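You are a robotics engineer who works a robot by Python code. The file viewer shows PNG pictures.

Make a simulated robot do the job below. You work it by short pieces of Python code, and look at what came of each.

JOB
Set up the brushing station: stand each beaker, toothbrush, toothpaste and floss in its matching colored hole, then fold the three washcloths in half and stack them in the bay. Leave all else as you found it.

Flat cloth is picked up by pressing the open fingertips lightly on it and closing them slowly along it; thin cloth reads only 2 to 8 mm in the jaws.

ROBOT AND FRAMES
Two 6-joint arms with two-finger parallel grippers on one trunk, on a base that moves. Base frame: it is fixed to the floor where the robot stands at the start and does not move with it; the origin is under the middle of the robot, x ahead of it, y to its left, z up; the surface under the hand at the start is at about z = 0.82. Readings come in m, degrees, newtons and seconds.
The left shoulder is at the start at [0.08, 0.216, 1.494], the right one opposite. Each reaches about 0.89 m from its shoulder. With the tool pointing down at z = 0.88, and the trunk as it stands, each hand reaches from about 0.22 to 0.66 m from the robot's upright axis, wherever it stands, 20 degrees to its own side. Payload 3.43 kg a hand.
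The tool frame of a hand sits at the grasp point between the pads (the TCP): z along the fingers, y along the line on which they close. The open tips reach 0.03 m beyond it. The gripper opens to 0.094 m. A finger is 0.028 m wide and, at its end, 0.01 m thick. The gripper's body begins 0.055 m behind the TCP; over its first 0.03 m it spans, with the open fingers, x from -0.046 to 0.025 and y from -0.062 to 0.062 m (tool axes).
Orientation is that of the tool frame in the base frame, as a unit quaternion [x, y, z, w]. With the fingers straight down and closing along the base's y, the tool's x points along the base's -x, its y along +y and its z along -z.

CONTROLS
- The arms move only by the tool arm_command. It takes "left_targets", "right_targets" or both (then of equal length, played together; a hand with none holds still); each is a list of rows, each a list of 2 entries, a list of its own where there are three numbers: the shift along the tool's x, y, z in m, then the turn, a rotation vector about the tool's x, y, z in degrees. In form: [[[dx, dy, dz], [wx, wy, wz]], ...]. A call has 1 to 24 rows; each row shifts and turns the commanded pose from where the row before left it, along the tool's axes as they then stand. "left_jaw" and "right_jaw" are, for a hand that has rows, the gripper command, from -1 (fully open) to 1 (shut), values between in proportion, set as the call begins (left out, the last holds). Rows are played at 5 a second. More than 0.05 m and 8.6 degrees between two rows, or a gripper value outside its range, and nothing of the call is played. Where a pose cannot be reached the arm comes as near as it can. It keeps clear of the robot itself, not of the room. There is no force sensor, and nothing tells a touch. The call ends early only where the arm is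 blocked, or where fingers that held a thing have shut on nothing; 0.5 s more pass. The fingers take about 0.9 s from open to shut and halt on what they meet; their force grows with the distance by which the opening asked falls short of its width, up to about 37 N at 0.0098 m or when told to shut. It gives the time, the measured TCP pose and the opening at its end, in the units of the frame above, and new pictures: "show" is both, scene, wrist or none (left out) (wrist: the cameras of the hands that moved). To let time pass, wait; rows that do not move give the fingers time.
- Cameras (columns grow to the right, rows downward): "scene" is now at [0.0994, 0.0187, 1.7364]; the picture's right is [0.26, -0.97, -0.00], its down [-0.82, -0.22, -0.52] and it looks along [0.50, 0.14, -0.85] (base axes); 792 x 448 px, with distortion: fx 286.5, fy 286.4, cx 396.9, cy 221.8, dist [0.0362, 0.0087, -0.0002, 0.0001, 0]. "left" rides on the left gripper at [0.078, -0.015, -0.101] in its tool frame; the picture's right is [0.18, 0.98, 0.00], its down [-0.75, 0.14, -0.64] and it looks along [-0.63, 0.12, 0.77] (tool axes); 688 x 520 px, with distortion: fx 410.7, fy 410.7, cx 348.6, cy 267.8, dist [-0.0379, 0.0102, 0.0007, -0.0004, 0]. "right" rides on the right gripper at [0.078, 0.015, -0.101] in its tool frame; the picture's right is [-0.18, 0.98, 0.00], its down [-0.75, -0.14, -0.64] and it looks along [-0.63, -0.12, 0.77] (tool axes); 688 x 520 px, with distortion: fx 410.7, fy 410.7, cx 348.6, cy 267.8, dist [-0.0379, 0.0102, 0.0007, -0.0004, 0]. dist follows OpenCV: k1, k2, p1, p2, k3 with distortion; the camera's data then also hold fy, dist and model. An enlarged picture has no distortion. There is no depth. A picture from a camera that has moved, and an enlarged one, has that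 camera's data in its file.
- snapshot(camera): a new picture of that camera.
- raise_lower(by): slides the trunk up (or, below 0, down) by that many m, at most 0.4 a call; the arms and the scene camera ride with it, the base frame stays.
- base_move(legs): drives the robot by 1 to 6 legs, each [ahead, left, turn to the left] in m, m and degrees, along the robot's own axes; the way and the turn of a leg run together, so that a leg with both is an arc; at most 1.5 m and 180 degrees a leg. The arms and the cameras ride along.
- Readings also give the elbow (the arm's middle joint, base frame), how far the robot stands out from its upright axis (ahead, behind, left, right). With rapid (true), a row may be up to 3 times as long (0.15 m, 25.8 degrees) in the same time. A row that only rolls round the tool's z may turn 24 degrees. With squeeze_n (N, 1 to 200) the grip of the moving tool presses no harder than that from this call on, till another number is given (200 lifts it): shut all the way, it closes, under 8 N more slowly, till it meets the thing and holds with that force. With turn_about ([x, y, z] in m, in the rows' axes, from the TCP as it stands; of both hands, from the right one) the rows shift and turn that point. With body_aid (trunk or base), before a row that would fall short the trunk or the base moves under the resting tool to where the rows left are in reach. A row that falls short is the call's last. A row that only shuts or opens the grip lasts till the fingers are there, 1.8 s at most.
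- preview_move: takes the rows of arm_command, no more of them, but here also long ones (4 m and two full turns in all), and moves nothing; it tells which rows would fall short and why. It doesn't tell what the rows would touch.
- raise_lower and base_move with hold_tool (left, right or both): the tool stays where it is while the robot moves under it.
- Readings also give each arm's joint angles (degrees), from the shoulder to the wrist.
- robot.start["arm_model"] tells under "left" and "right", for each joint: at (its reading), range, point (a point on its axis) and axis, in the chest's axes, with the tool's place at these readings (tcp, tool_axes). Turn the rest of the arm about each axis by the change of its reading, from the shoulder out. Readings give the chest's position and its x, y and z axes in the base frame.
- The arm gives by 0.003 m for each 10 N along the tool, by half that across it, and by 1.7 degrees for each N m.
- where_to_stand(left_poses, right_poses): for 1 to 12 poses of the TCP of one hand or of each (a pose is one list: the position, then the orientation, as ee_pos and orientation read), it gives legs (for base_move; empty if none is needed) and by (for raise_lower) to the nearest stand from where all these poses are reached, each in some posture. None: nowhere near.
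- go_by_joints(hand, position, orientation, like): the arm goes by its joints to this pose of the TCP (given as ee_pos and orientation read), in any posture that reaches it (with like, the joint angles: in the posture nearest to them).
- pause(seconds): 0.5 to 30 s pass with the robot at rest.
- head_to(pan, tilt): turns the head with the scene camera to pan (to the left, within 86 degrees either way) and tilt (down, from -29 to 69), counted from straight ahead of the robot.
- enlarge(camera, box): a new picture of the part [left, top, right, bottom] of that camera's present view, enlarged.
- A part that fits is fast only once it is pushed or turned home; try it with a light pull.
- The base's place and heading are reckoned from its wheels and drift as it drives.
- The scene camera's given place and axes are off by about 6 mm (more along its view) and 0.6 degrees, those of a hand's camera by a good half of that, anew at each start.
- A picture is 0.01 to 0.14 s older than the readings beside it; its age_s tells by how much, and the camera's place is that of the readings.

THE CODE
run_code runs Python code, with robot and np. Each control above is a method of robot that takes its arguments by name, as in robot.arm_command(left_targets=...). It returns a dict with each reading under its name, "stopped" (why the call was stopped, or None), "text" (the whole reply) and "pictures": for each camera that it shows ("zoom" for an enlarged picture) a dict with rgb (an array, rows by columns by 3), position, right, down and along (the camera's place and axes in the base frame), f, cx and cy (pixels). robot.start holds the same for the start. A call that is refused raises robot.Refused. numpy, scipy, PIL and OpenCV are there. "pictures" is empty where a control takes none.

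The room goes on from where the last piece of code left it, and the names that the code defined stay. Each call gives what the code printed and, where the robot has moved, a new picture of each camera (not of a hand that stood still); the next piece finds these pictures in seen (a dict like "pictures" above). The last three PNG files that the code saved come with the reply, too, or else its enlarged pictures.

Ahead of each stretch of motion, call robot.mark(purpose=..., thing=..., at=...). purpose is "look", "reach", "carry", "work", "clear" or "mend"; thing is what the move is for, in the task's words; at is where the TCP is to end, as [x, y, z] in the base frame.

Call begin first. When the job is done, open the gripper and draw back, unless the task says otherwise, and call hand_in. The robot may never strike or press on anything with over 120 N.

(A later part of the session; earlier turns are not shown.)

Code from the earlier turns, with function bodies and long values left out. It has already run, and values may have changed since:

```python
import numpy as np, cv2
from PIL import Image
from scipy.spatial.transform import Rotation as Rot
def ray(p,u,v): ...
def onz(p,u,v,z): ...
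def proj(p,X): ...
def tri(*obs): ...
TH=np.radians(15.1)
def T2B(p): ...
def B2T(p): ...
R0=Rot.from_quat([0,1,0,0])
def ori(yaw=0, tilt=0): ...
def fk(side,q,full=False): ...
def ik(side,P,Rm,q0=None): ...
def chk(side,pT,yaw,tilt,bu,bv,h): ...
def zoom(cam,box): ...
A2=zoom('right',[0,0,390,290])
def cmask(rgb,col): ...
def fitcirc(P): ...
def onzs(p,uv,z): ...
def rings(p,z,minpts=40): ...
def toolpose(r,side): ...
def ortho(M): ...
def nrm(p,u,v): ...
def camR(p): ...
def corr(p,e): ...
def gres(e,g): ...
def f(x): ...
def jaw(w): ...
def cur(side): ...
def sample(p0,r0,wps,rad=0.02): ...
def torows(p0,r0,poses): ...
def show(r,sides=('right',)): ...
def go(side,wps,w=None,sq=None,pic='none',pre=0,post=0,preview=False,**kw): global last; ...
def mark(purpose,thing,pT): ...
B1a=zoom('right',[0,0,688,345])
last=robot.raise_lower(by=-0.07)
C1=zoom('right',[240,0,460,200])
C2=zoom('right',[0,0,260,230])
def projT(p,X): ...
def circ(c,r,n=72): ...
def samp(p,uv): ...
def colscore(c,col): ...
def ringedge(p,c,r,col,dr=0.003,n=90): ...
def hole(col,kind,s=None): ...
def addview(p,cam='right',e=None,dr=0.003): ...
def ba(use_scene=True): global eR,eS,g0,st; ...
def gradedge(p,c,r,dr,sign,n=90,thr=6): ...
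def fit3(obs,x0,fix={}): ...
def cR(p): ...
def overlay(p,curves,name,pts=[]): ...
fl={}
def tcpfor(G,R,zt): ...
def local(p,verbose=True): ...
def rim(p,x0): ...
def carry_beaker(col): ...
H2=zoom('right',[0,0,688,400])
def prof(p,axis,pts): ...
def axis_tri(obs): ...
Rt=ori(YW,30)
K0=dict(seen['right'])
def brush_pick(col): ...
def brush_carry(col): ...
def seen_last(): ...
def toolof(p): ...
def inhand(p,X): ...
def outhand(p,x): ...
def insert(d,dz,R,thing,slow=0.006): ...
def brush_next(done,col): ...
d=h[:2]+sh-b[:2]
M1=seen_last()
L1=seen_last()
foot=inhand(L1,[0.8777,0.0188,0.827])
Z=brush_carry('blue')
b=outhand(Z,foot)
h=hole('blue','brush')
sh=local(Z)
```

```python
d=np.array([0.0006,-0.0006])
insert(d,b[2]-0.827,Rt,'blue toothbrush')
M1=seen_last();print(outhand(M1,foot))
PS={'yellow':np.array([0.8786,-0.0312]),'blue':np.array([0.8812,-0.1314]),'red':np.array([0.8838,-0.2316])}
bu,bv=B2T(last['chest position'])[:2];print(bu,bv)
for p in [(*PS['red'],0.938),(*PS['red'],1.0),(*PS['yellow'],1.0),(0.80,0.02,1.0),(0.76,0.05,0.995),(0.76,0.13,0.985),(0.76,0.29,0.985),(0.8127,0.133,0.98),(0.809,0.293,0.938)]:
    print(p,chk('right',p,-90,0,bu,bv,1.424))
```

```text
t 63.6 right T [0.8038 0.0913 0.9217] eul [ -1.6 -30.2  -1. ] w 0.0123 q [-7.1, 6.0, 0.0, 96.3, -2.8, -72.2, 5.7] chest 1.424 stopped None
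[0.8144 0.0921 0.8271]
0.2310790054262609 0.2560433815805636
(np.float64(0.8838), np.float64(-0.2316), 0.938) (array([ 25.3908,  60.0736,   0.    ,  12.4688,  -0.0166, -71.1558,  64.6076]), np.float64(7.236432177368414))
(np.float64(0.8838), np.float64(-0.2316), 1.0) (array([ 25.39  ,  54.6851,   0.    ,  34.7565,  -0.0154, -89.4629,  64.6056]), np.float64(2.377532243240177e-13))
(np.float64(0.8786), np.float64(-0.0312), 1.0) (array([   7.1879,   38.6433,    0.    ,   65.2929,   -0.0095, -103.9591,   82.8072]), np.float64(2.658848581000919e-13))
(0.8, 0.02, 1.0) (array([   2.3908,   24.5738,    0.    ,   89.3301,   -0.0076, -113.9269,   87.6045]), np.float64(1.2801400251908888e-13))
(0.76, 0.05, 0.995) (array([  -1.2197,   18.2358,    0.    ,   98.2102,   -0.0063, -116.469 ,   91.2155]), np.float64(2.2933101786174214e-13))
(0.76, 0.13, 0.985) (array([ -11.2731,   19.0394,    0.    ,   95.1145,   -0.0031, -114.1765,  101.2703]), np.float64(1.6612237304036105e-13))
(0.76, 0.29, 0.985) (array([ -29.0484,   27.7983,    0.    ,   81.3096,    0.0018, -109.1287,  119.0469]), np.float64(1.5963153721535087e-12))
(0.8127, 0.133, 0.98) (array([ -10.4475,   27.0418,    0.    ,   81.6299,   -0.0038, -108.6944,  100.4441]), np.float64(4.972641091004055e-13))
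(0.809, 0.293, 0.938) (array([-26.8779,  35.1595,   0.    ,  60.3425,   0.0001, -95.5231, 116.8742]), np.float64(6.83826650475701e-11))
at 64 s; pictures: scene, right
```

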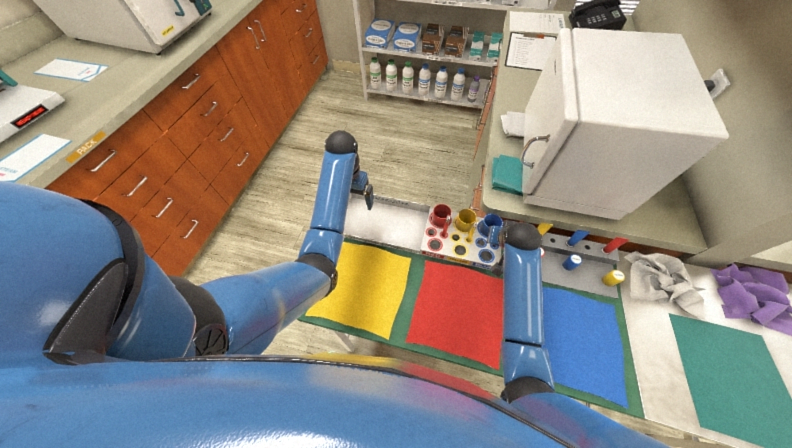

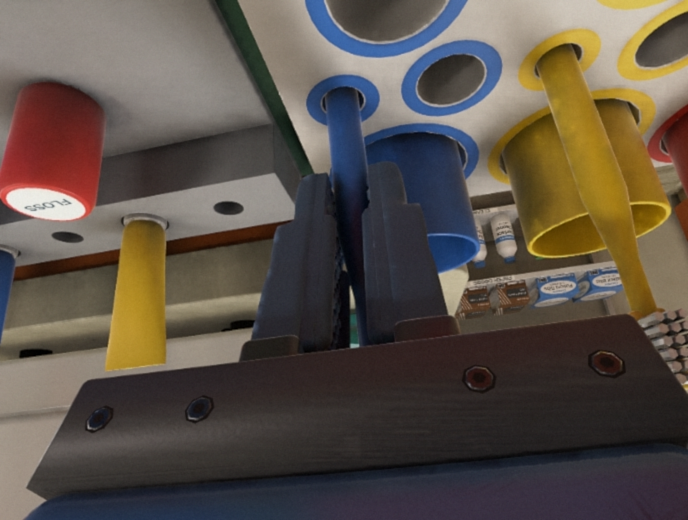

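```python
def orP(tilt=0): return Rot.from_euler('z',np.degrees(TH),degrees=True)*Rot.from_euler('y',-tilt,degrees=True)*Rot.from_euler('z',-90+1.5,degrees=True)*R0
def orM(yaw,tilt): return Rot.from_euler('z',np.degrees(TH),degrees=True)*Rot.from_euler('y',-tilt,degrees=True)*Rot.from_euler('z',yaw,degrees=True)*R0
Rp=orP()
pl=cur('right')[0]
mark('clear','blue toothbrush',pl+[-0.05,0,0.03])
go('right',[],w=0.023,post=1)
g=np.array([*PS['yellow'],0.938])
wp=[(pl+[-0.012,0,0.008],Rt,0.014),(pl+[-0.045,0,0.03],Rt,0.035),((0.765,0.06,0.98),orM(-8,25),0.04),((0.82,0.0,1.005),orM(-55,10),0.04),(g+[-0.006,0,0.052],orP(1),0.04),(g+[0,0,0.04],Rp,0.014)]
go('right',wp,preview=True)
mark('reach','yellow toothpaste',g)
go('right',wp)
N1=zoom('right',[190,0,520,330])
def tubemodel(c,yaw=1.6,z0=0.827):
    a=np.radians(yaw);e=np.array([-np.sin(a),np.cos(a),0])*0.0172;t=np.array([c[0],c[1],z0+0.1085])
    return [circ([c[0],c[1],z0+0.029],0.011),np.array([t-e,t+e])]
overlay(cR(N1),tubemodel(PS['yellow']),'o1.png')
```

```text
t 64.3 right T [0.8041 0.0913 0.9212] eul [ -1.6 -30.2  -1. ] w 0.0232 q [-7.1, 6.0, 0.0, 96.2, -2.8, -72.1, 5.7] chest 1.4239 stopped None
15 every row is in reach
t 67.9 right T [ 0.8782 -0.0315  0.9783] eul [88.8  0.1 -0.1] w 0.0232 q [7.1, 38.2, 0.0, 62.3, 0.1, -100.6, 81.6] chest 1.424 stopped None
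at 68 s; pictures: scene, right, o1.png
```

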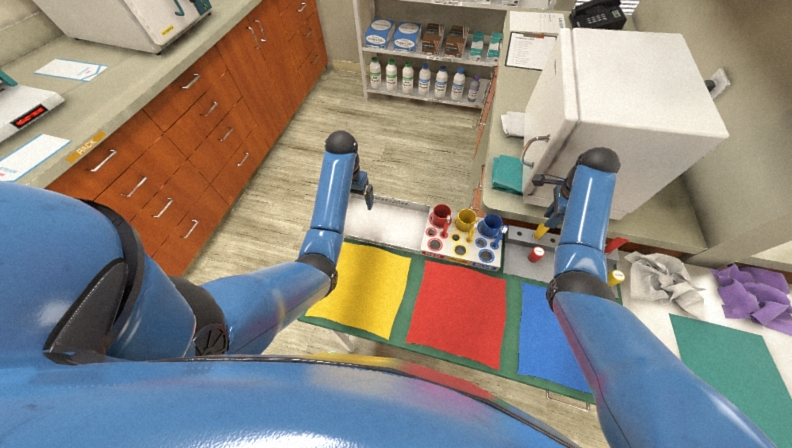

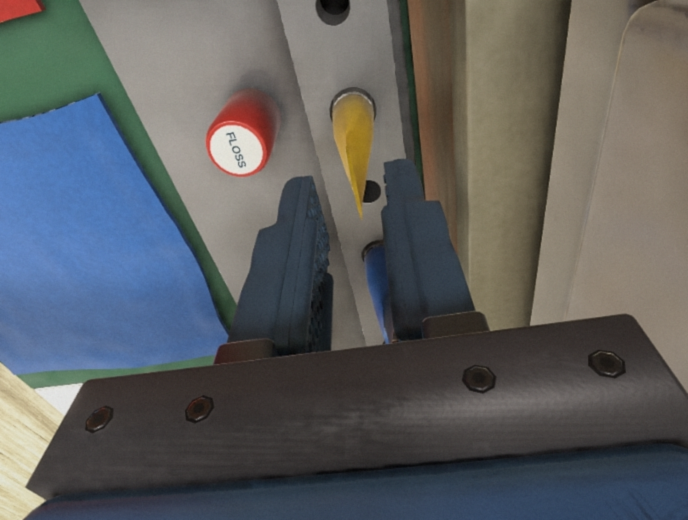

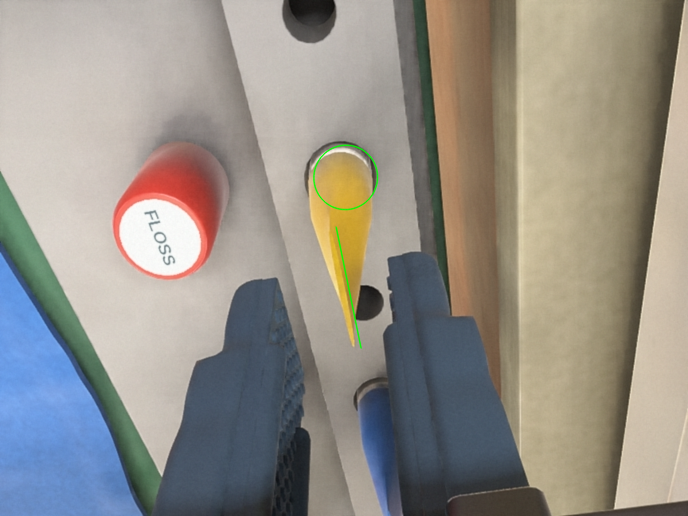

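```python
q=cR(N1);x=fit3([(q,gradedge(q,fl['red'][:3],0.0135,0.003,-1))],fl['red'],{3:0.0135,2:0.8751})[0];print('floss',x,fl['red'])
print('crimp',B2T(onz(q,353,346,0.9355)),B2T(onz(q,333,228,0.9355)))
print('hole',fit3([(q,np.array([(305,178),(377,176),(340,141),(313,155),(368,153)]))],[0.878,-0.031,0.855,0.0125],{2:0.8551}))
g=np.array([0.8772,-0.0312,0.938])
mark('reach','yellow toothpaste',g)
go('right',[(g+[0,0,0.02],Rp,0.016),(g,Rp,0.01)])
N2=zoom('right',[190,0,520,330])
go('right',[],w=0,sq=12,post=1)
N3=zoom('right',[190,0,520,330])
```

```text
floss [ 0.8148 -0.0339  0.8751  0.0135] [ 0.8176 -0.0337  0.8751  0.0135]
crimp [ 0.8772 -0.0475  0.9355] [ 0.8774 -0.0143  0.9355]
hole (array([ 0.8771, -0.0315,  0.8551,  0.0125]), np.float64(0.015361039959393627))
t 69.2 right T [ 0.8766 -0.0311  0.9381] eul [88.3  0.1 -0.1] w 0.0232 q [7.1, 37.7, 0.0, 55.9, 0.0, -93.7, 81.1] chest 1.424 stopped None
t 70.6 right T [ 0.8766 -0.0314  0.9381] eul [88.3  0.2 -0.1] w 0.0088 q [7.2, 37.8, 0.0, 55.7, 0.0, -93.7, 81.1] chest 1.424 stopped None
at 71 s; pictures: scene, right, 110_zoom.png, 112_zoom.png
```

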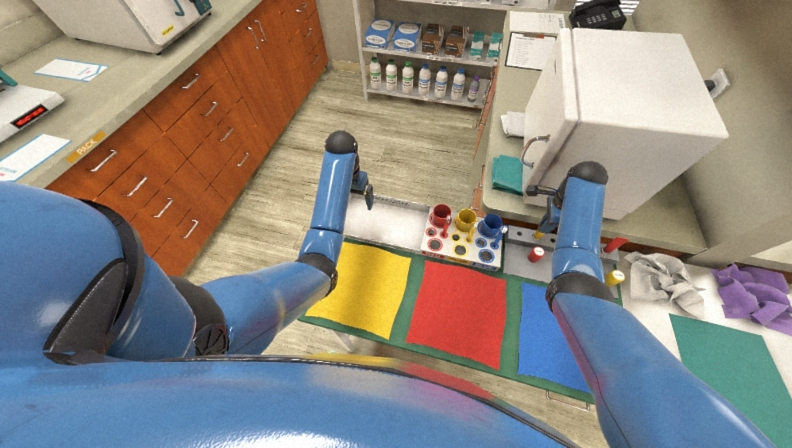

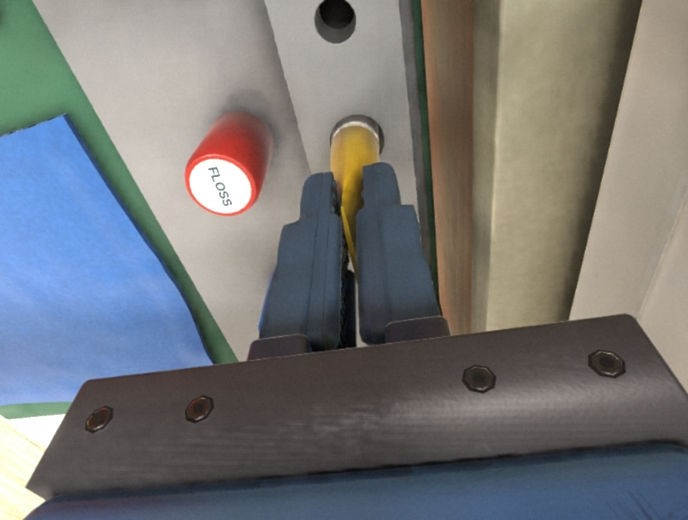

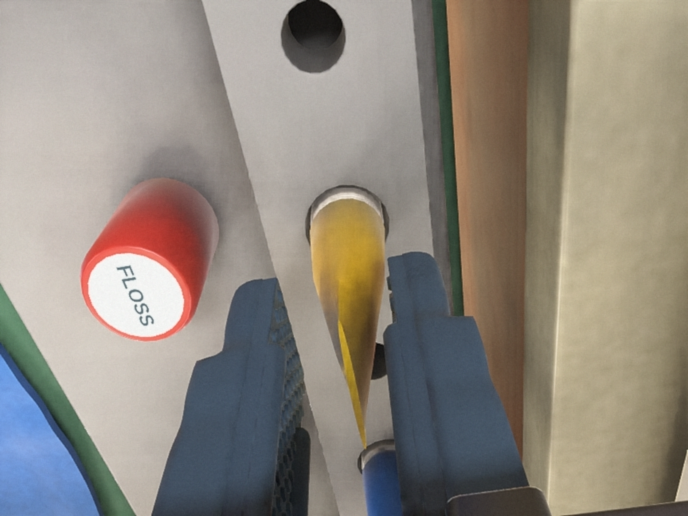

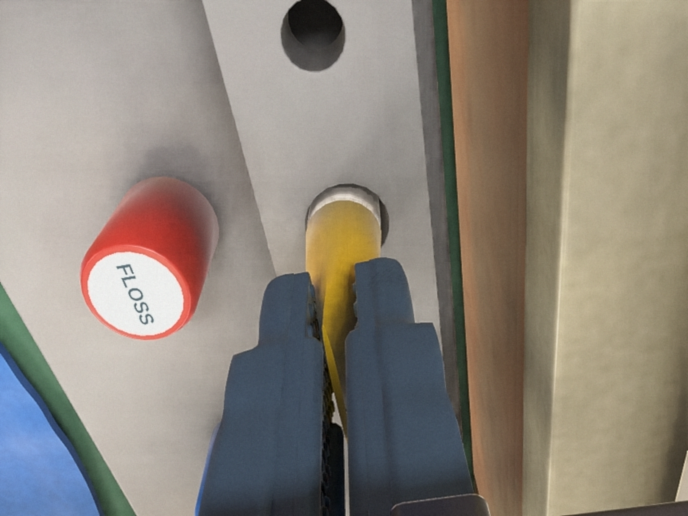

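```python
def paste_carry(col,lifted=False):
    p0,_=cur('right');h=hole(col,'paste');hv=np.array([h[0]-0.0012,h[1],0.938+0.04])
    mark('carry',col+' toothpaste',hv-[0,0,0.04])
    z0=0.938
    wp=[] if lifted else [([p0[0],p0[1],z0+0.01],Rp,0.01),([p0[0],p0[1],z0+0.04],Rp,0.017)]
    wp+=[([p0[0]-0.008,p0[1]+0.006,z0+0.06],Rp,0.028)]
    if p0[1]<-0.1: wp+=[((0.83,p0[1]+0.06,1.0),orP(1),0.042)]
    wp+=[((0.79,0.012,0.998),orP(4),0.044),((0.76,0.05,0.992),orP(5),0.044),((0.758,h[1]-0.025,0.985),orP(4),0.046),((0.772,h[1]-0.003,0.982),orP(2),0.028),(hv+[-0.01,0,0.001],Rp,0.02),(hv,Rp,0.01)]
    go('right',wp)
    Z=zoom('right',[240,40,460,240]);F=seen_last();local(F);local(Z)
    return Z,F
Z,F=paste_carry('yellow')
```

```text
t 73.6 right T [0.8097 0.2139 0.9767] eul [88.4 -0.4  0.3] w 0.0088 q [-19.4, 29.8, 0.0, 76.6, -0.4, -106.1, 107.6] chest 1.424 stopped None
local shift [-0.0024  0.0003] n [45, 35, 48, 56, 45] med 0.061459904009422694
local shift [-0.0024  0.0001] n [28, 36, 57, 22, 19] med 0.06237530941432309
at 74 s; pictures: scene, right, 115_zoom.png
```

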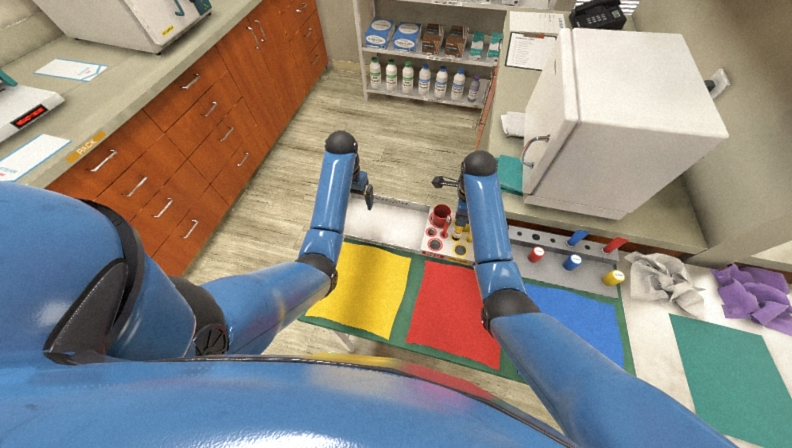

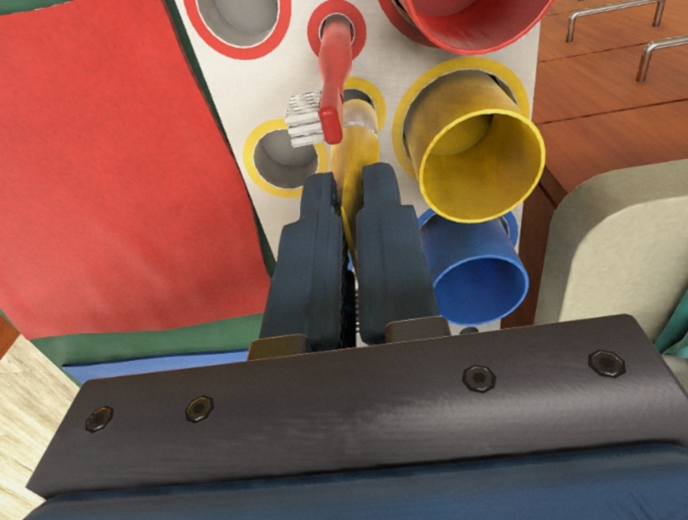

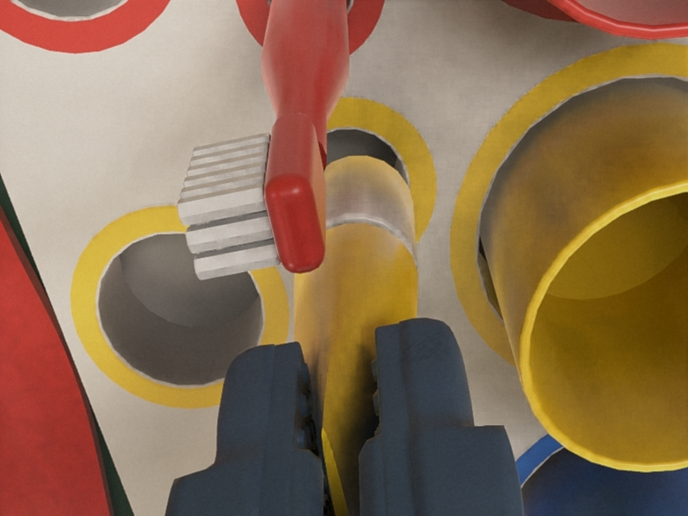

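```python
q=cR(Z);zf=0.827+cur('right')[0][2]-0.9381
pts=np.array([(325,167),(340,158),(362,155),(385,161),(402,177),(411,197)])
print(fit3([(q,pts)],[0.81,0.213,zf,0.011],{2:zf}))
x=fit3([(q,pts)],[0.81,0.213,zf,0.011],{2:zf,3:0.011})[0];print(x)
h=hole('yellow','paste');sh=local(Z);print(h[:2]+sh)
xt=fit3([(q,np.array([(328,222),(355,214),(390,225),(412,245)]))],[0.81,0.213,zf+0.029,0.011],{2:zf+0.029,3:0.011})[0];print(xt)
q3=cR(N3);print('in rack',fit3([(q3,np.array([(308,218),(322,199),(345,192),(368,198),(380,215)]))],[0.877,-0.031,0.856,0.011],{2:0.856,3:0.011}))
print(outhand(Z,inhand(N3,[0.8766,-0.0315,0.827])))
overlay(q,[circ(x[:3],0.011),circ(h+np.r_[sh,0],0.013)],'o1.png')
```

```text
(array([0.8106, 0.2128, 0.8656, 0.0107]), np.float64(0.04031801004998267))
[0.8104 0.2126 0.8656 0.011 ]
local shift [-0.0024  0.0001] n [28, 36, 57, 22, 19] med 0.06237530941432309
[0.8085 0.213 ]
[0.8097 0.2122 0.8946 0.011 ]
in rack (array([ 0.8762, -0.0316,  0.856 ,  0.011 ]), np.float64(0.05241629298454939))
[0.8108 0.2131 0.8656]
at 74 s; pictures: o1.png
```

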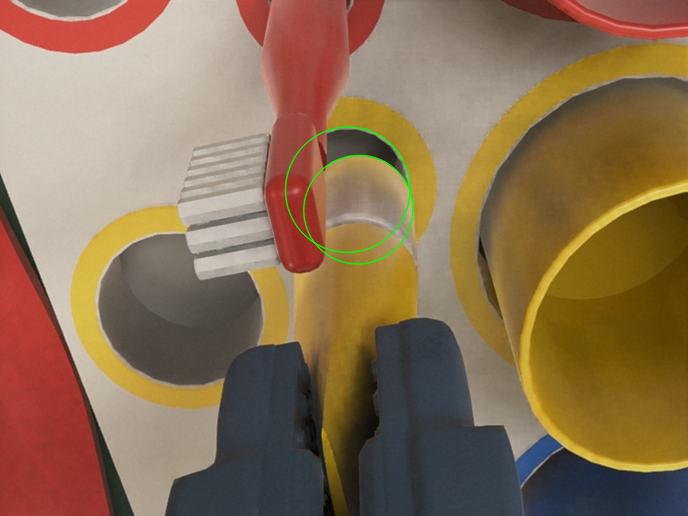

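```python
addview(F)
foot=inhand(Z,[0.8105,0.2127,zf])
pl=insert(np.array([-0.0018,0.0002]),zf-0.827,Rp,'yellow toothpaste')
M1=zoom('right',[190,0,520,330]);print(outhand(M1,foot))
ba()
```

```text
right [('y', 'beaker', 45), ('y', 'paste', 35), ('y', 'floss', 48), ('r', 'brush', 56), ('r', 'floss', 45)]
t 75.2 right T [0.8075 0.2139 0.9376] eul [88.4 -0.4  0.3] w 0.0088 q [-19.5, 28.5, 0.0, 71.6, -0.5, -99.8, 107.7] chest 1.424 stopped None
[0.8085 0.2129 0.8265]
st [ 0.8673  0.1944  0.0235  0.8559  0.08   -0.057  -0.021  -0.0569  0.02   -0.0989  0.      0.0375  0.0141  0.0185  0.0245] yaw 1.3443438055667163
eR tool [-0.0006 -0.0028  0.0018] [ 0.0813 -0.5594  0.2406] eS [ 0.0056  0.0044 -0.0004] [ 0.707  -0.6782 -0.1958]
off [[-0.0002  0.0001 -0.    ]
 [-0.     -0.     -0.    ]
 [ 0.0001  0.      0.0001]
 [-0.     -0.      0.0004]
 [-0.0001 -0.      0.0001]
 [ 0.0001 -0.     -0.0001]
 [ 0.0002  0.0002 -0.0002]
 [-0.0002 -0.     -0.0001]
 [-0.0002 -0.0001 -0.0002]
 [ 0.0015 -0.0001  0.0002]] rms 0.2545314071708642
at 75 s; pictures: scene, right, 119_zoom.png
```

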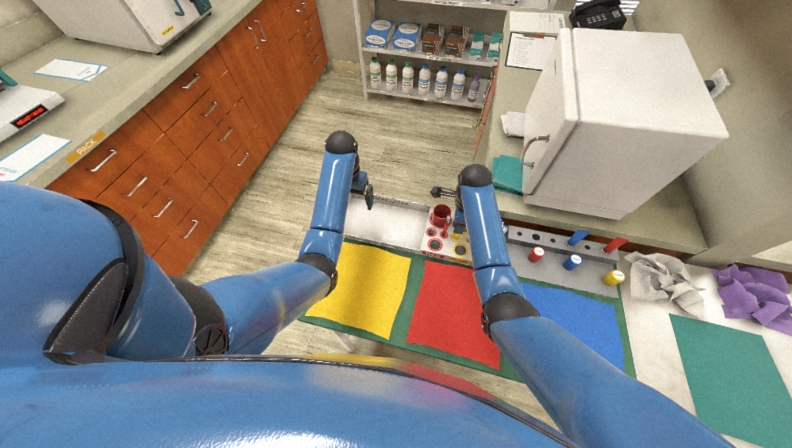

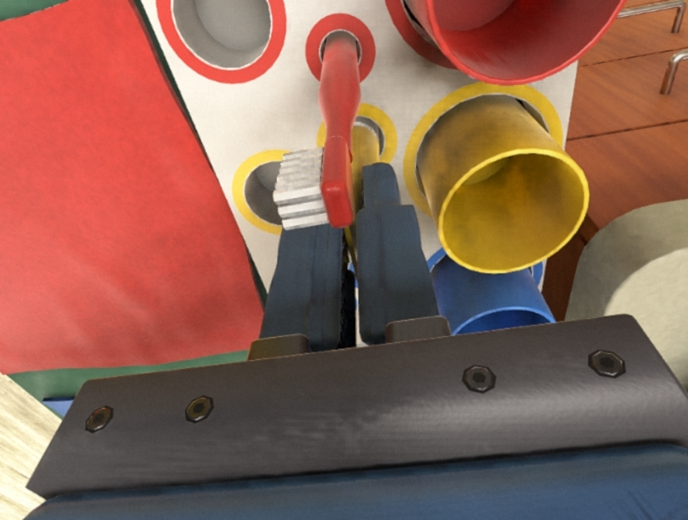

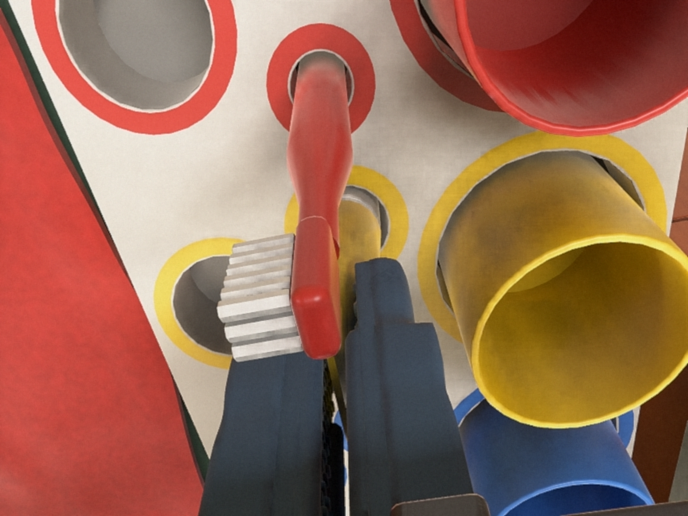

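```python
def paste_next(done,col,zend=0.978):
    pl=cur('right')[0]
    mark('clear',done+' toothpaste',pl+[0,0,0.045])
    go('right',[],w=0.023,post=1)
    g=np.array([PS[col][0]-0.002,PS[col][1],0.938])
    mark('reach',col+' toothpaste',g)
    wp=[(pl+[0,0,0.014],Rp,0.014),(pl+[0,0,0.045],Rp,0.032),(pl+[0.03,-0.004,0.068],Rp,0.038),((0.862,pl[1]-0.05,1.01),Rp,0.045),((g[0]-0.003,g[1]+0.035,0.995),Rp,0.048),((g[0],g[1]+0.005,zend+0.005),Rp,0.03),((g[0],g[1],zend),Rp,0.01)]
    go('right',wp)
    N=zoom('right',[240,40,460,240])
    overlay(cR(N),tubemodel(g[:2],z0=0.8276),'o1.png')
    return N,g
N1,g=paste_next('yellow','blue')
```

```text
t 75.9 right T [0.8077 0.214  0.9371] eul [88.4 -0.4  0.3] w 0.0228 q [-19.5, 28.6, 0.0, 71.4, -0.4, -99.7, 107.7] chest 1.4239 stopped None
t 79.1 right T [ 0.8791 -0.1323  0.9786] eul [88.3  0.2 -0.1] w 0.0228 q [16.8, 43.1, 0.0, 53.3, 0.0, -96.6, 71.4] chest 1.424 stopped None
at 79 s; pictures: scene, right, o1.png
```

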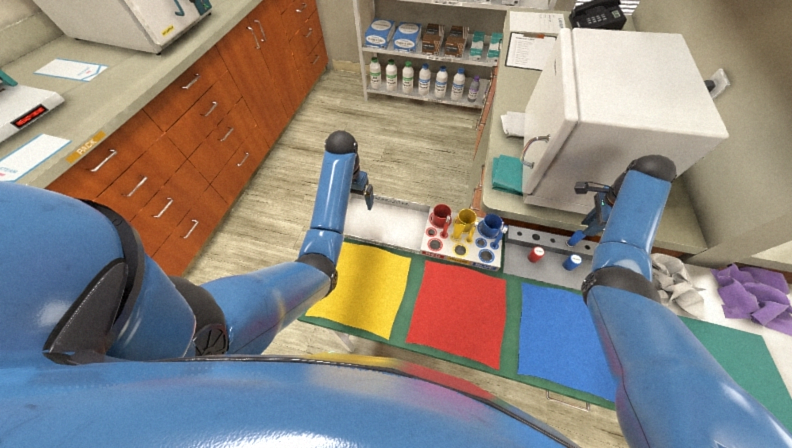

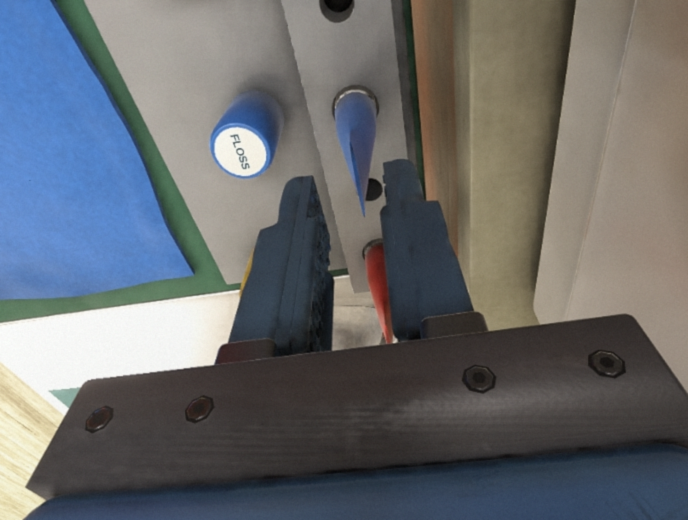

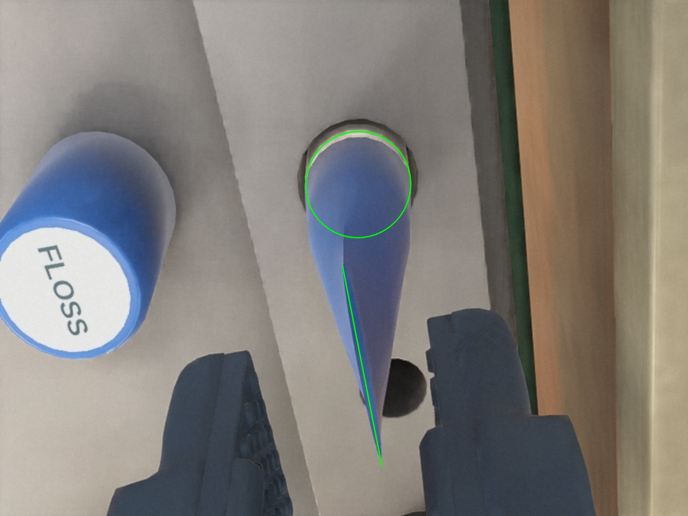

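```python
NF=seen_last()
g=np.array([0.8796,-0.1314,0.938])
go('right',[(g+[0,0,0.02],Rp,0.016),(g,Rp,0.01)])
go('right',[],w=0,sq=12,post=1)
N3=zoom('right',[240,40,460,240]);zp=cur('right')[0][2]
foot=inhand(N3,[0.8792,-0.1314,0.8276])
Z,F=paste_carry('blue');b=outhand(Z,foot);h=hole('blue','paste');sh=local(F);print(b,h[:2]+sh)
overlay(cR(Z),[circ(b,0.0108),circ(h+np.r_[sh,0],0.013)],'o1.png')
overlay(cR(N3),tubemodel([0.8792,-0.1314],z0=0.8276),'o2.png');Image.fromarray(Z['rgb']).save('o3.png')
```

```text
t 80.3 right T [ 0.88   -0.1315  0.9377] eul [88.8 -0.2 -0.1] w 0.0228 q [16.8, 43.7, 0.0, 44.9, 0.3, -88.5, 72.0] chest 1.424 stopped None
t 81.7 right T [ 0.88   -0.1311  0.9381] eul [88.8 -0.1  0.2] w 0.0087 q [16.6, 43.6, 0.0, 45.3, -0.1, -88.5, 72.2] chest 1.4239 stopped None
t 85.0 right T [0.8102 0.1327 0.9783] eul [88.6  0.   0.2] w 0.0087 q [-10.6, 26.5, 0.0, 82.2, -0.1, -108.8, 99.1] chest 1.424 stopped None
local shift [-0.0018  0.0005] n [43, 37, 52, 53, 45] med 0.05178318070445456
local shift [-0.0017  0.0003] n [28, 39, 56, 19, 19] med 0.054734151617583805
local shift [-0.0018  0.0005] n [43, 37, 52, 53, 45] med 0.05178318070445456
[0.8088 0.1325 0.8678] [0.81   0.1336]
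at 85 s; pictures: scene, right, o1.png, o2.png, o3.png
```

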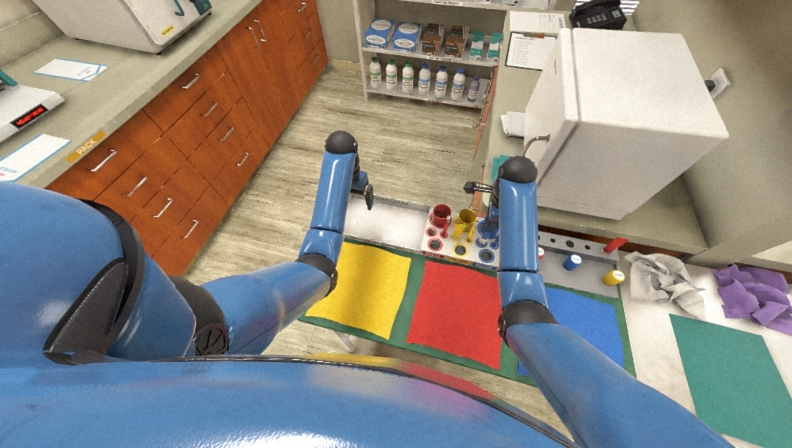

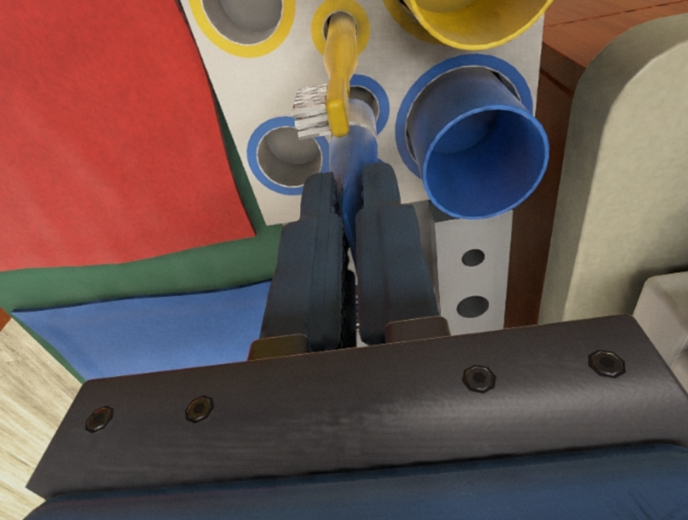

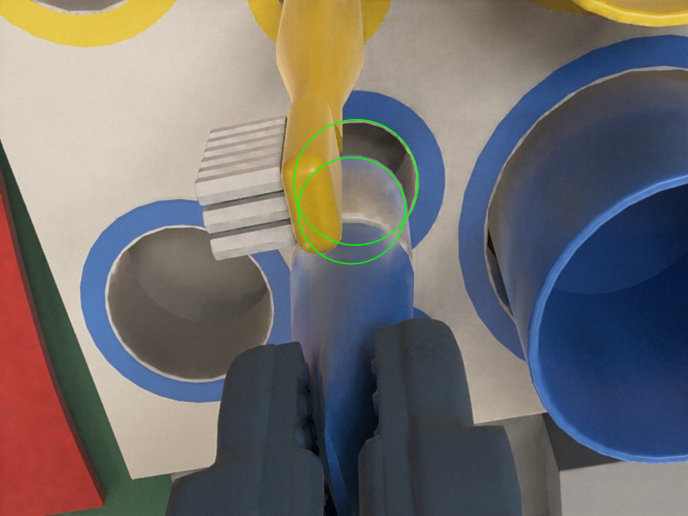

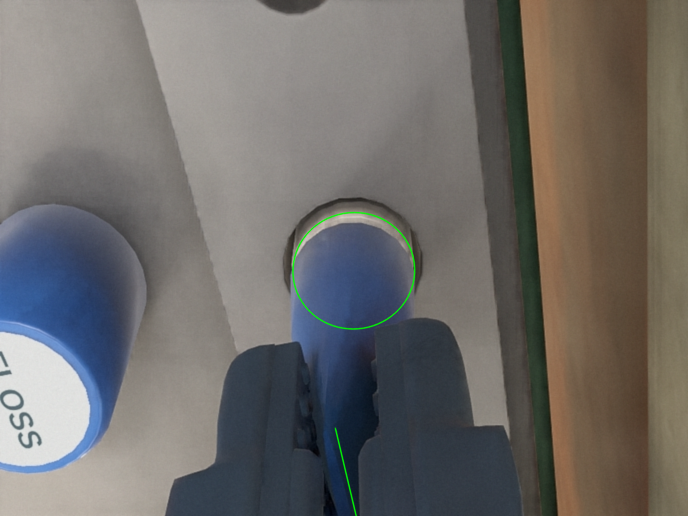

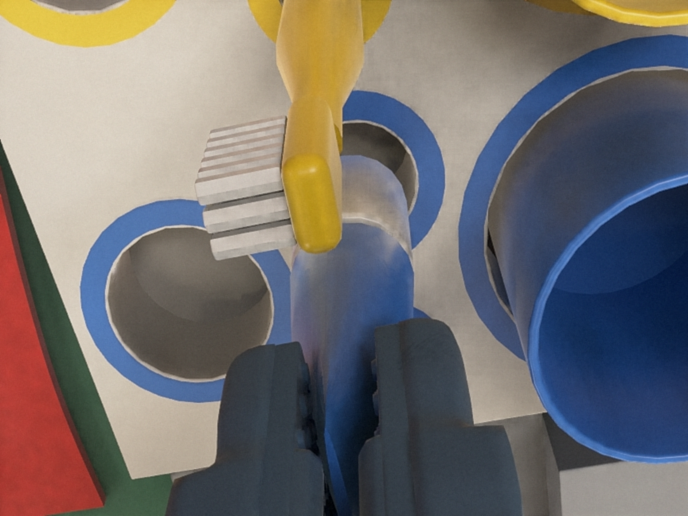

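```python
pl=insert(np.array([0.001,0.0008]),cur('right')[0][2]-zp,Rp,'blue toothpaste')
M1=seen_last();print(outhand(M1,foot));Image.fromarray(M1['rgb']).save('o2.png')
assert last['stopped'] is None and abs(pl[2]-zp)<0.002
N1,g=paste_next('blue','red',zend=0.985)
```

```text
t 86.6 right T [0.8115 0.134  0.9385] eul [88.6  0.   0.2] w 0.0087 q [-10.7, 25.8, 0.0, 76.3, -0.1, -102.0, 99.2] chest 1.424 stopped None
[0.8104 0.1338 0.8282]
t 87.4 right T [0.8109 0.1339 0.9383] eul [88.6 -0.1  0.1] w 0.0227 q [-10.7, 25.6, 0.0, 76.4, -0.1, -102.0, 99.2] chest 1.424 stopped None
t 90.7 right T [ 0.8837 -0.2307  0.9833] eul [88.6  0.1 -0.2] w 0.0227 q [25.3, 55.8, 0.0, 29.7, 0.1, -85.6, 63.2] chest 1.424 stopped None
at 91 s; pictures: scene, right, o2.png, o1.png
```

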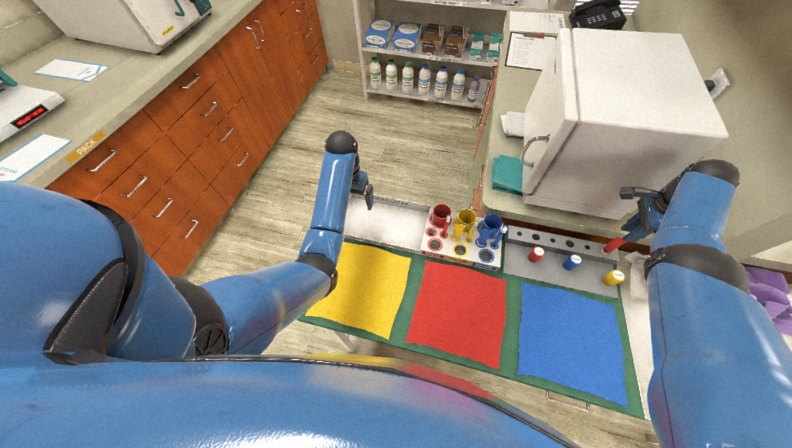

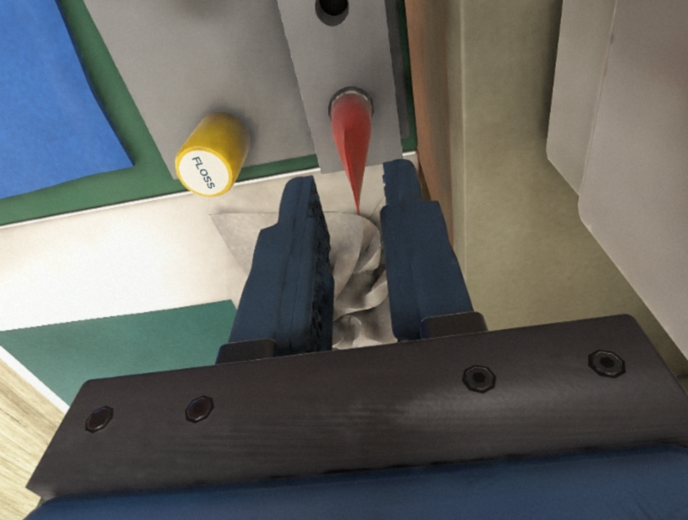

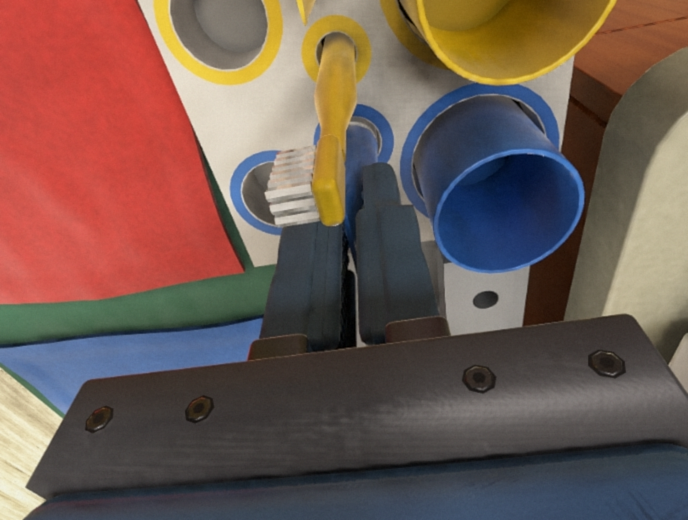

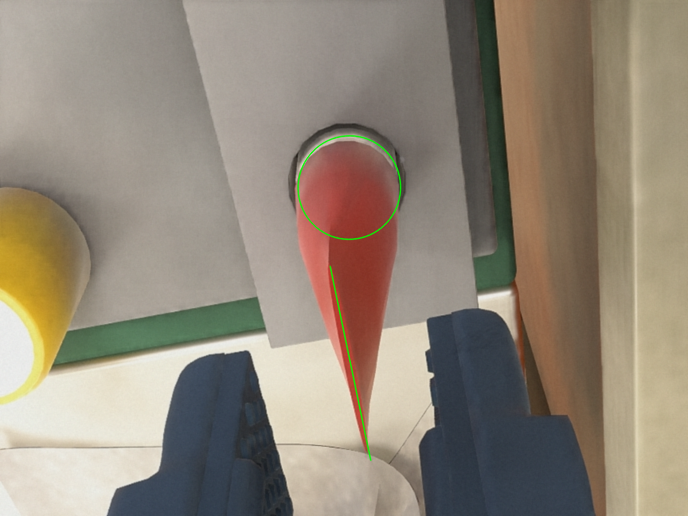

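```python
YF=seen_last()
SC0=robot.snapshot(camera='scene')['pictures']['scene']
SCy=zoom('scene',[290,180,450,350]);SCr=zoom('scene',[390,240,530,385]);SCb=zoom('scene',[500,265,660,425]);SCbay=zoom('scene',[325,185,445,260])
LB1=robot.snapshot(camera='left')['pictures']['left']
mark('reach','red toothpaste',(0.8837,-0.2307,0.938))
last=robot.raise_lower(by=-0.045);show(last,('right','left'))
LB2=robot.snapshot(camera='left')['pictures']['left']
N2=zoom('right',[240,40,460,240])
overlay(cR(N2),tubemodel([0.8816,-0.2316],z0=0.8276),'o1.png')
```

```text
t 91.9 right T [ 0.8833 -0.231   0.9387] eul [88.6  0.1 -0.2] w 0.0227 q [25.3, 55.9, 0.0, 29.3, 0.1, -85.4, 63.2] chest 1.3794 stopped None
t 91.9 left T [0.7999 0.5429 0.9216] eul [0.2 0.  0.1] w 0.0939 q [8.4, 23.9, 0.0, 84.2, 0.1, -108.1, -8.5] chest 1.3794 stopped None
at 92 s; pictures: scene, right, left, o1.png
```

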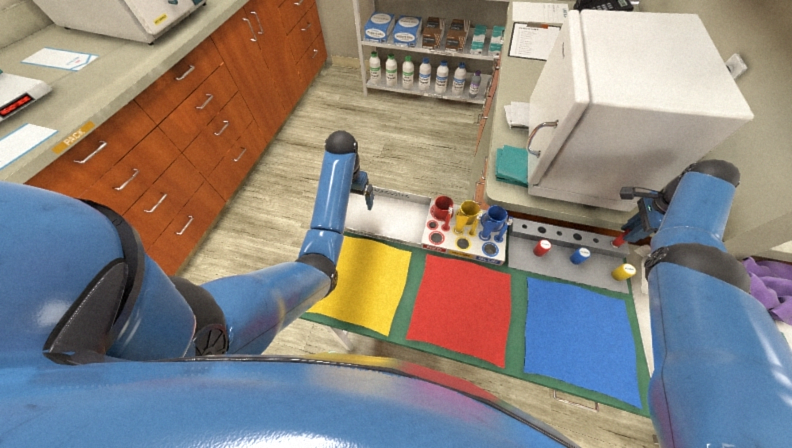

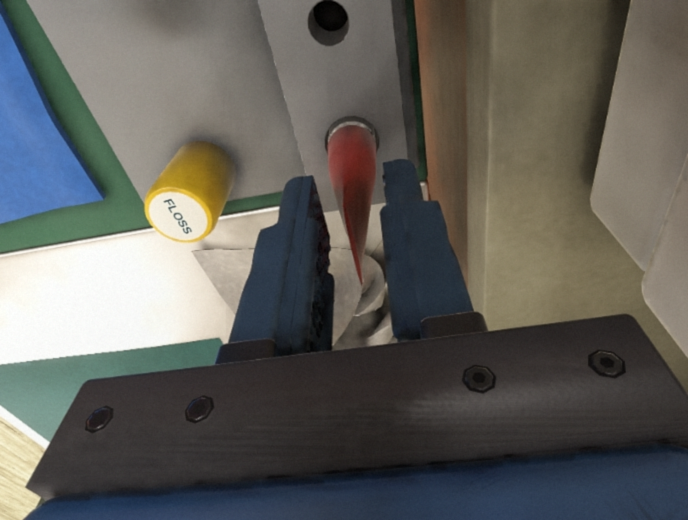

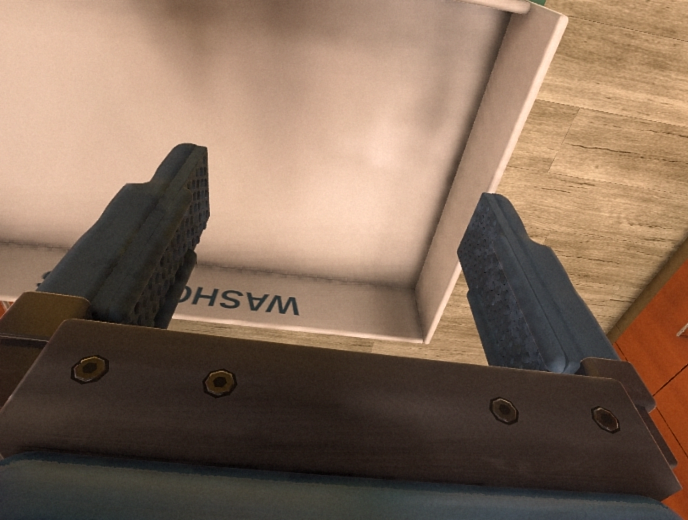

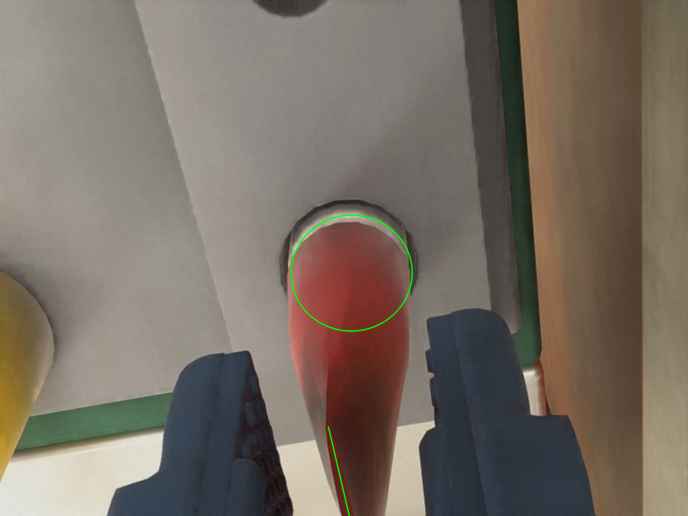

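```python
go('right',[],w=0,sq=12,post=1)
N3=zoom('right',[240,40,460,240]);zp=cur('right')[0][2]
foot=inhand(N3,[0.8816,-0.2312,0.8276])
h=hole('red','paste');mark('carry','red toothpaste',(h[0],h[1],0.938))
last=robot.raise_lower(by=0.045);show(last)
Z,F=paste_carry('red',lifted=True);b=outhand(Z,foot);sh=local(F);print(b,h[:2]+sh)
overlay(cR(Z),[circ(b,0.0108),circ(h+np.r_[sh,0],0.013)],'o1.png');Image.fromarray(Z['rgb']).save('o3.png')
```

```text
t 93.2 right T [ 0.8842 -0.2311  0.9388] eul [88.6  0.1 -0.2] w 0.0083 q [25.3, 56.5, 0.0, 28.2, 0.1, -84.9, 63.2] chest 1.3793 stopped None
t 94.4 right T [ 0.8842 -0.2308  0.9826] eul [88.6  0.1 -0.2] w 0.0083 q [25.3, 56.1, 0.0, 29.0, 0.1, -85.4, 63.2] chest 1.4237 stopped None
t 98.2 right T [0.8043 0.2928 0.9787] eul [88.3 -0.1  0.2] w 0.0083 q [-27.2, 34.7, 0.0, 68.6, -0.2, -103.3, 115.4] chest 1.4237 stopped None
local shift [-0.0014  0.0006] n [20, 53, 65, 61] med 0.04383980022379386
local shift [-0.0014  0.0005] n [33, 67, 61] med 0.05164736374299595
local shift [-0.0014  0.0006] n [20, 53, 65, 61] med 0.04383980022379386
[0.8021 0.292  0.8676] [0.8066 0.2937]
at 98 s; pictures: scene, right, left, o1.png, o3.png
```

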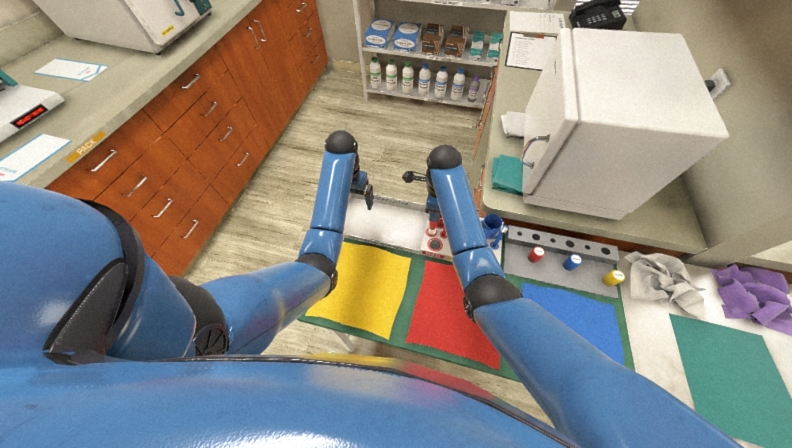

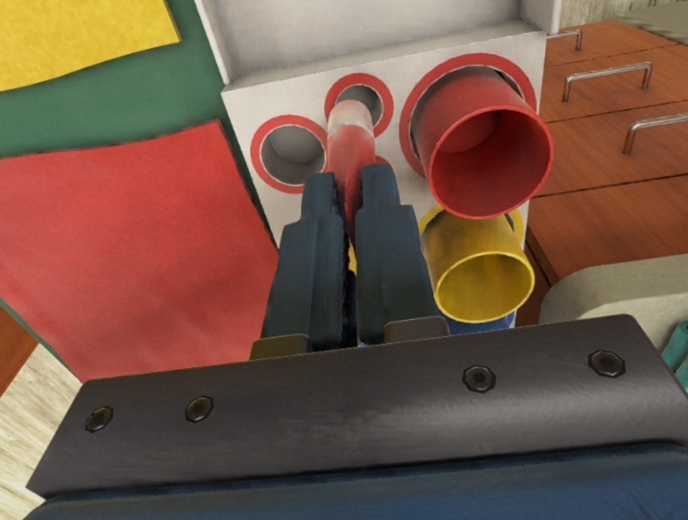

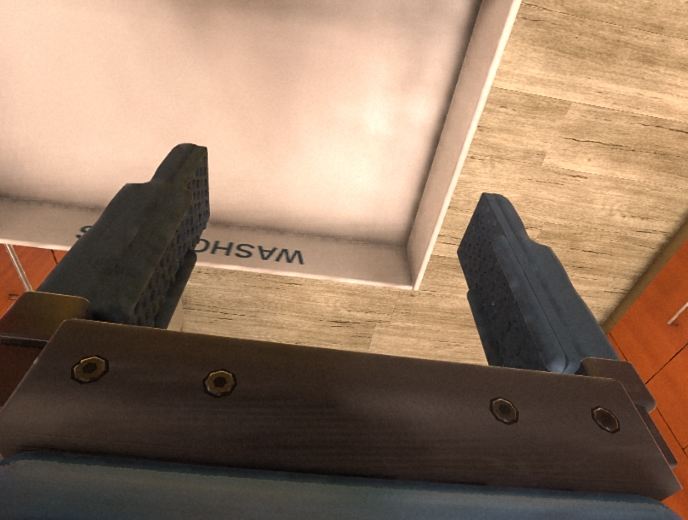

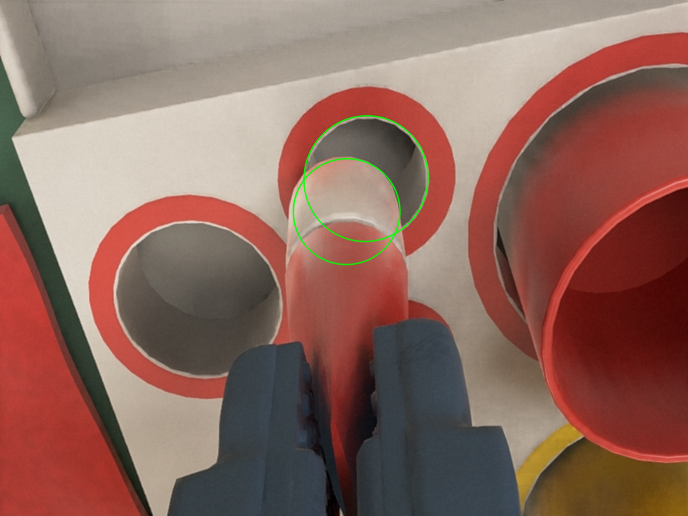

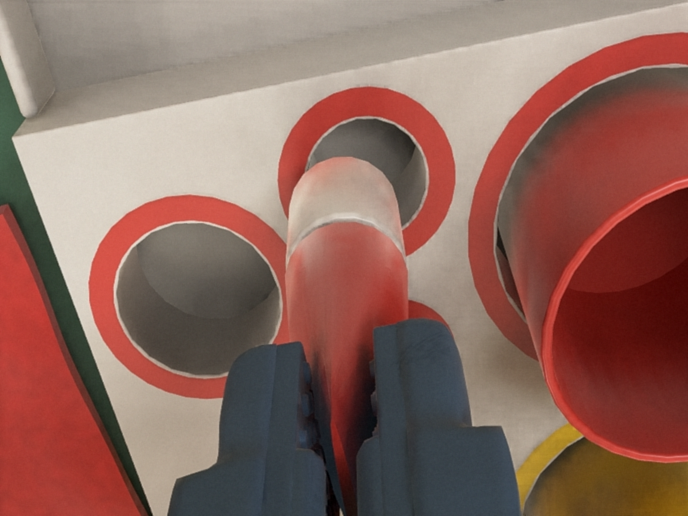

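```python
p0,r0=cur('right');d=np.array([0.0047,0.0015,0]);dz=p0[2]-zp
go('right',[(p0+d+[0,0,-0.002],r0,0.0056),(p0+d+[0,0,-0.007],r0,0.005),(p0+d+[0,0,-0.018],r0,0.006),(p0+d+[0,0,-dz+0.006],r0,0.01),(p0+d+[0,0,-dz],r0,0.006)])
M1=seen_last();print(outhand(M1,foot))
FL={}
for col,x0,views in (('red',[0.817,-0.0337],(C1,C2,B1a,A2)),('blue',[0.8186,-0.136],(K0,A2,NF)),('yellow',[0.7955,-0.245],(H2,YF))):
    for p in views:
        q=cR(p);x=np.array([*x0,0.8757,0.0135])
        for dr in (0.003,0.0015):
            x,e=fit3([(q,gradedge(q,x[:3],0.0135,dr,-1,thr=15))],x,{2:0.8757,3:0.0135})
        print(col,x,round(e,2))
```

```text
t 100.0 right T [0.8088 0.2947 0.9393] eul [88.3 -0.1  0.2] w 0.0083 q [-27.2, 35.2, 0.0, 60.7, -0.2, -95.8, 115.4] chest 1.4237 stopped None
[0.8067 0.2938 0.8282]
red [ 0.8168 -0.0337  0.8757  0.0135] 0.03
red [ 0.8168 -0.0337  0.8757  0.0135] 0.05
red [ 0.8169 -0.0339  0.8757  0.0135] 0.13
red [ 0.8169 -0.0339  0.8757  0.0135] 0.04
blue [ 0.819  -0.1368  0.8757  0.0135] 0.04
blue [ 0.8193 -0.1369  0.8757  0.0135] 0.05
blue [ 0.8172 -0.1362  0.8757  0.0135] 0.06
yellow [ 0.7972 -0.2425  0.8757  0.0135] 0.59
yellow [ 0.7962 -0.2445  0.8757  0.0135] 0.09
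at 100 s; pictures: scene, right
```

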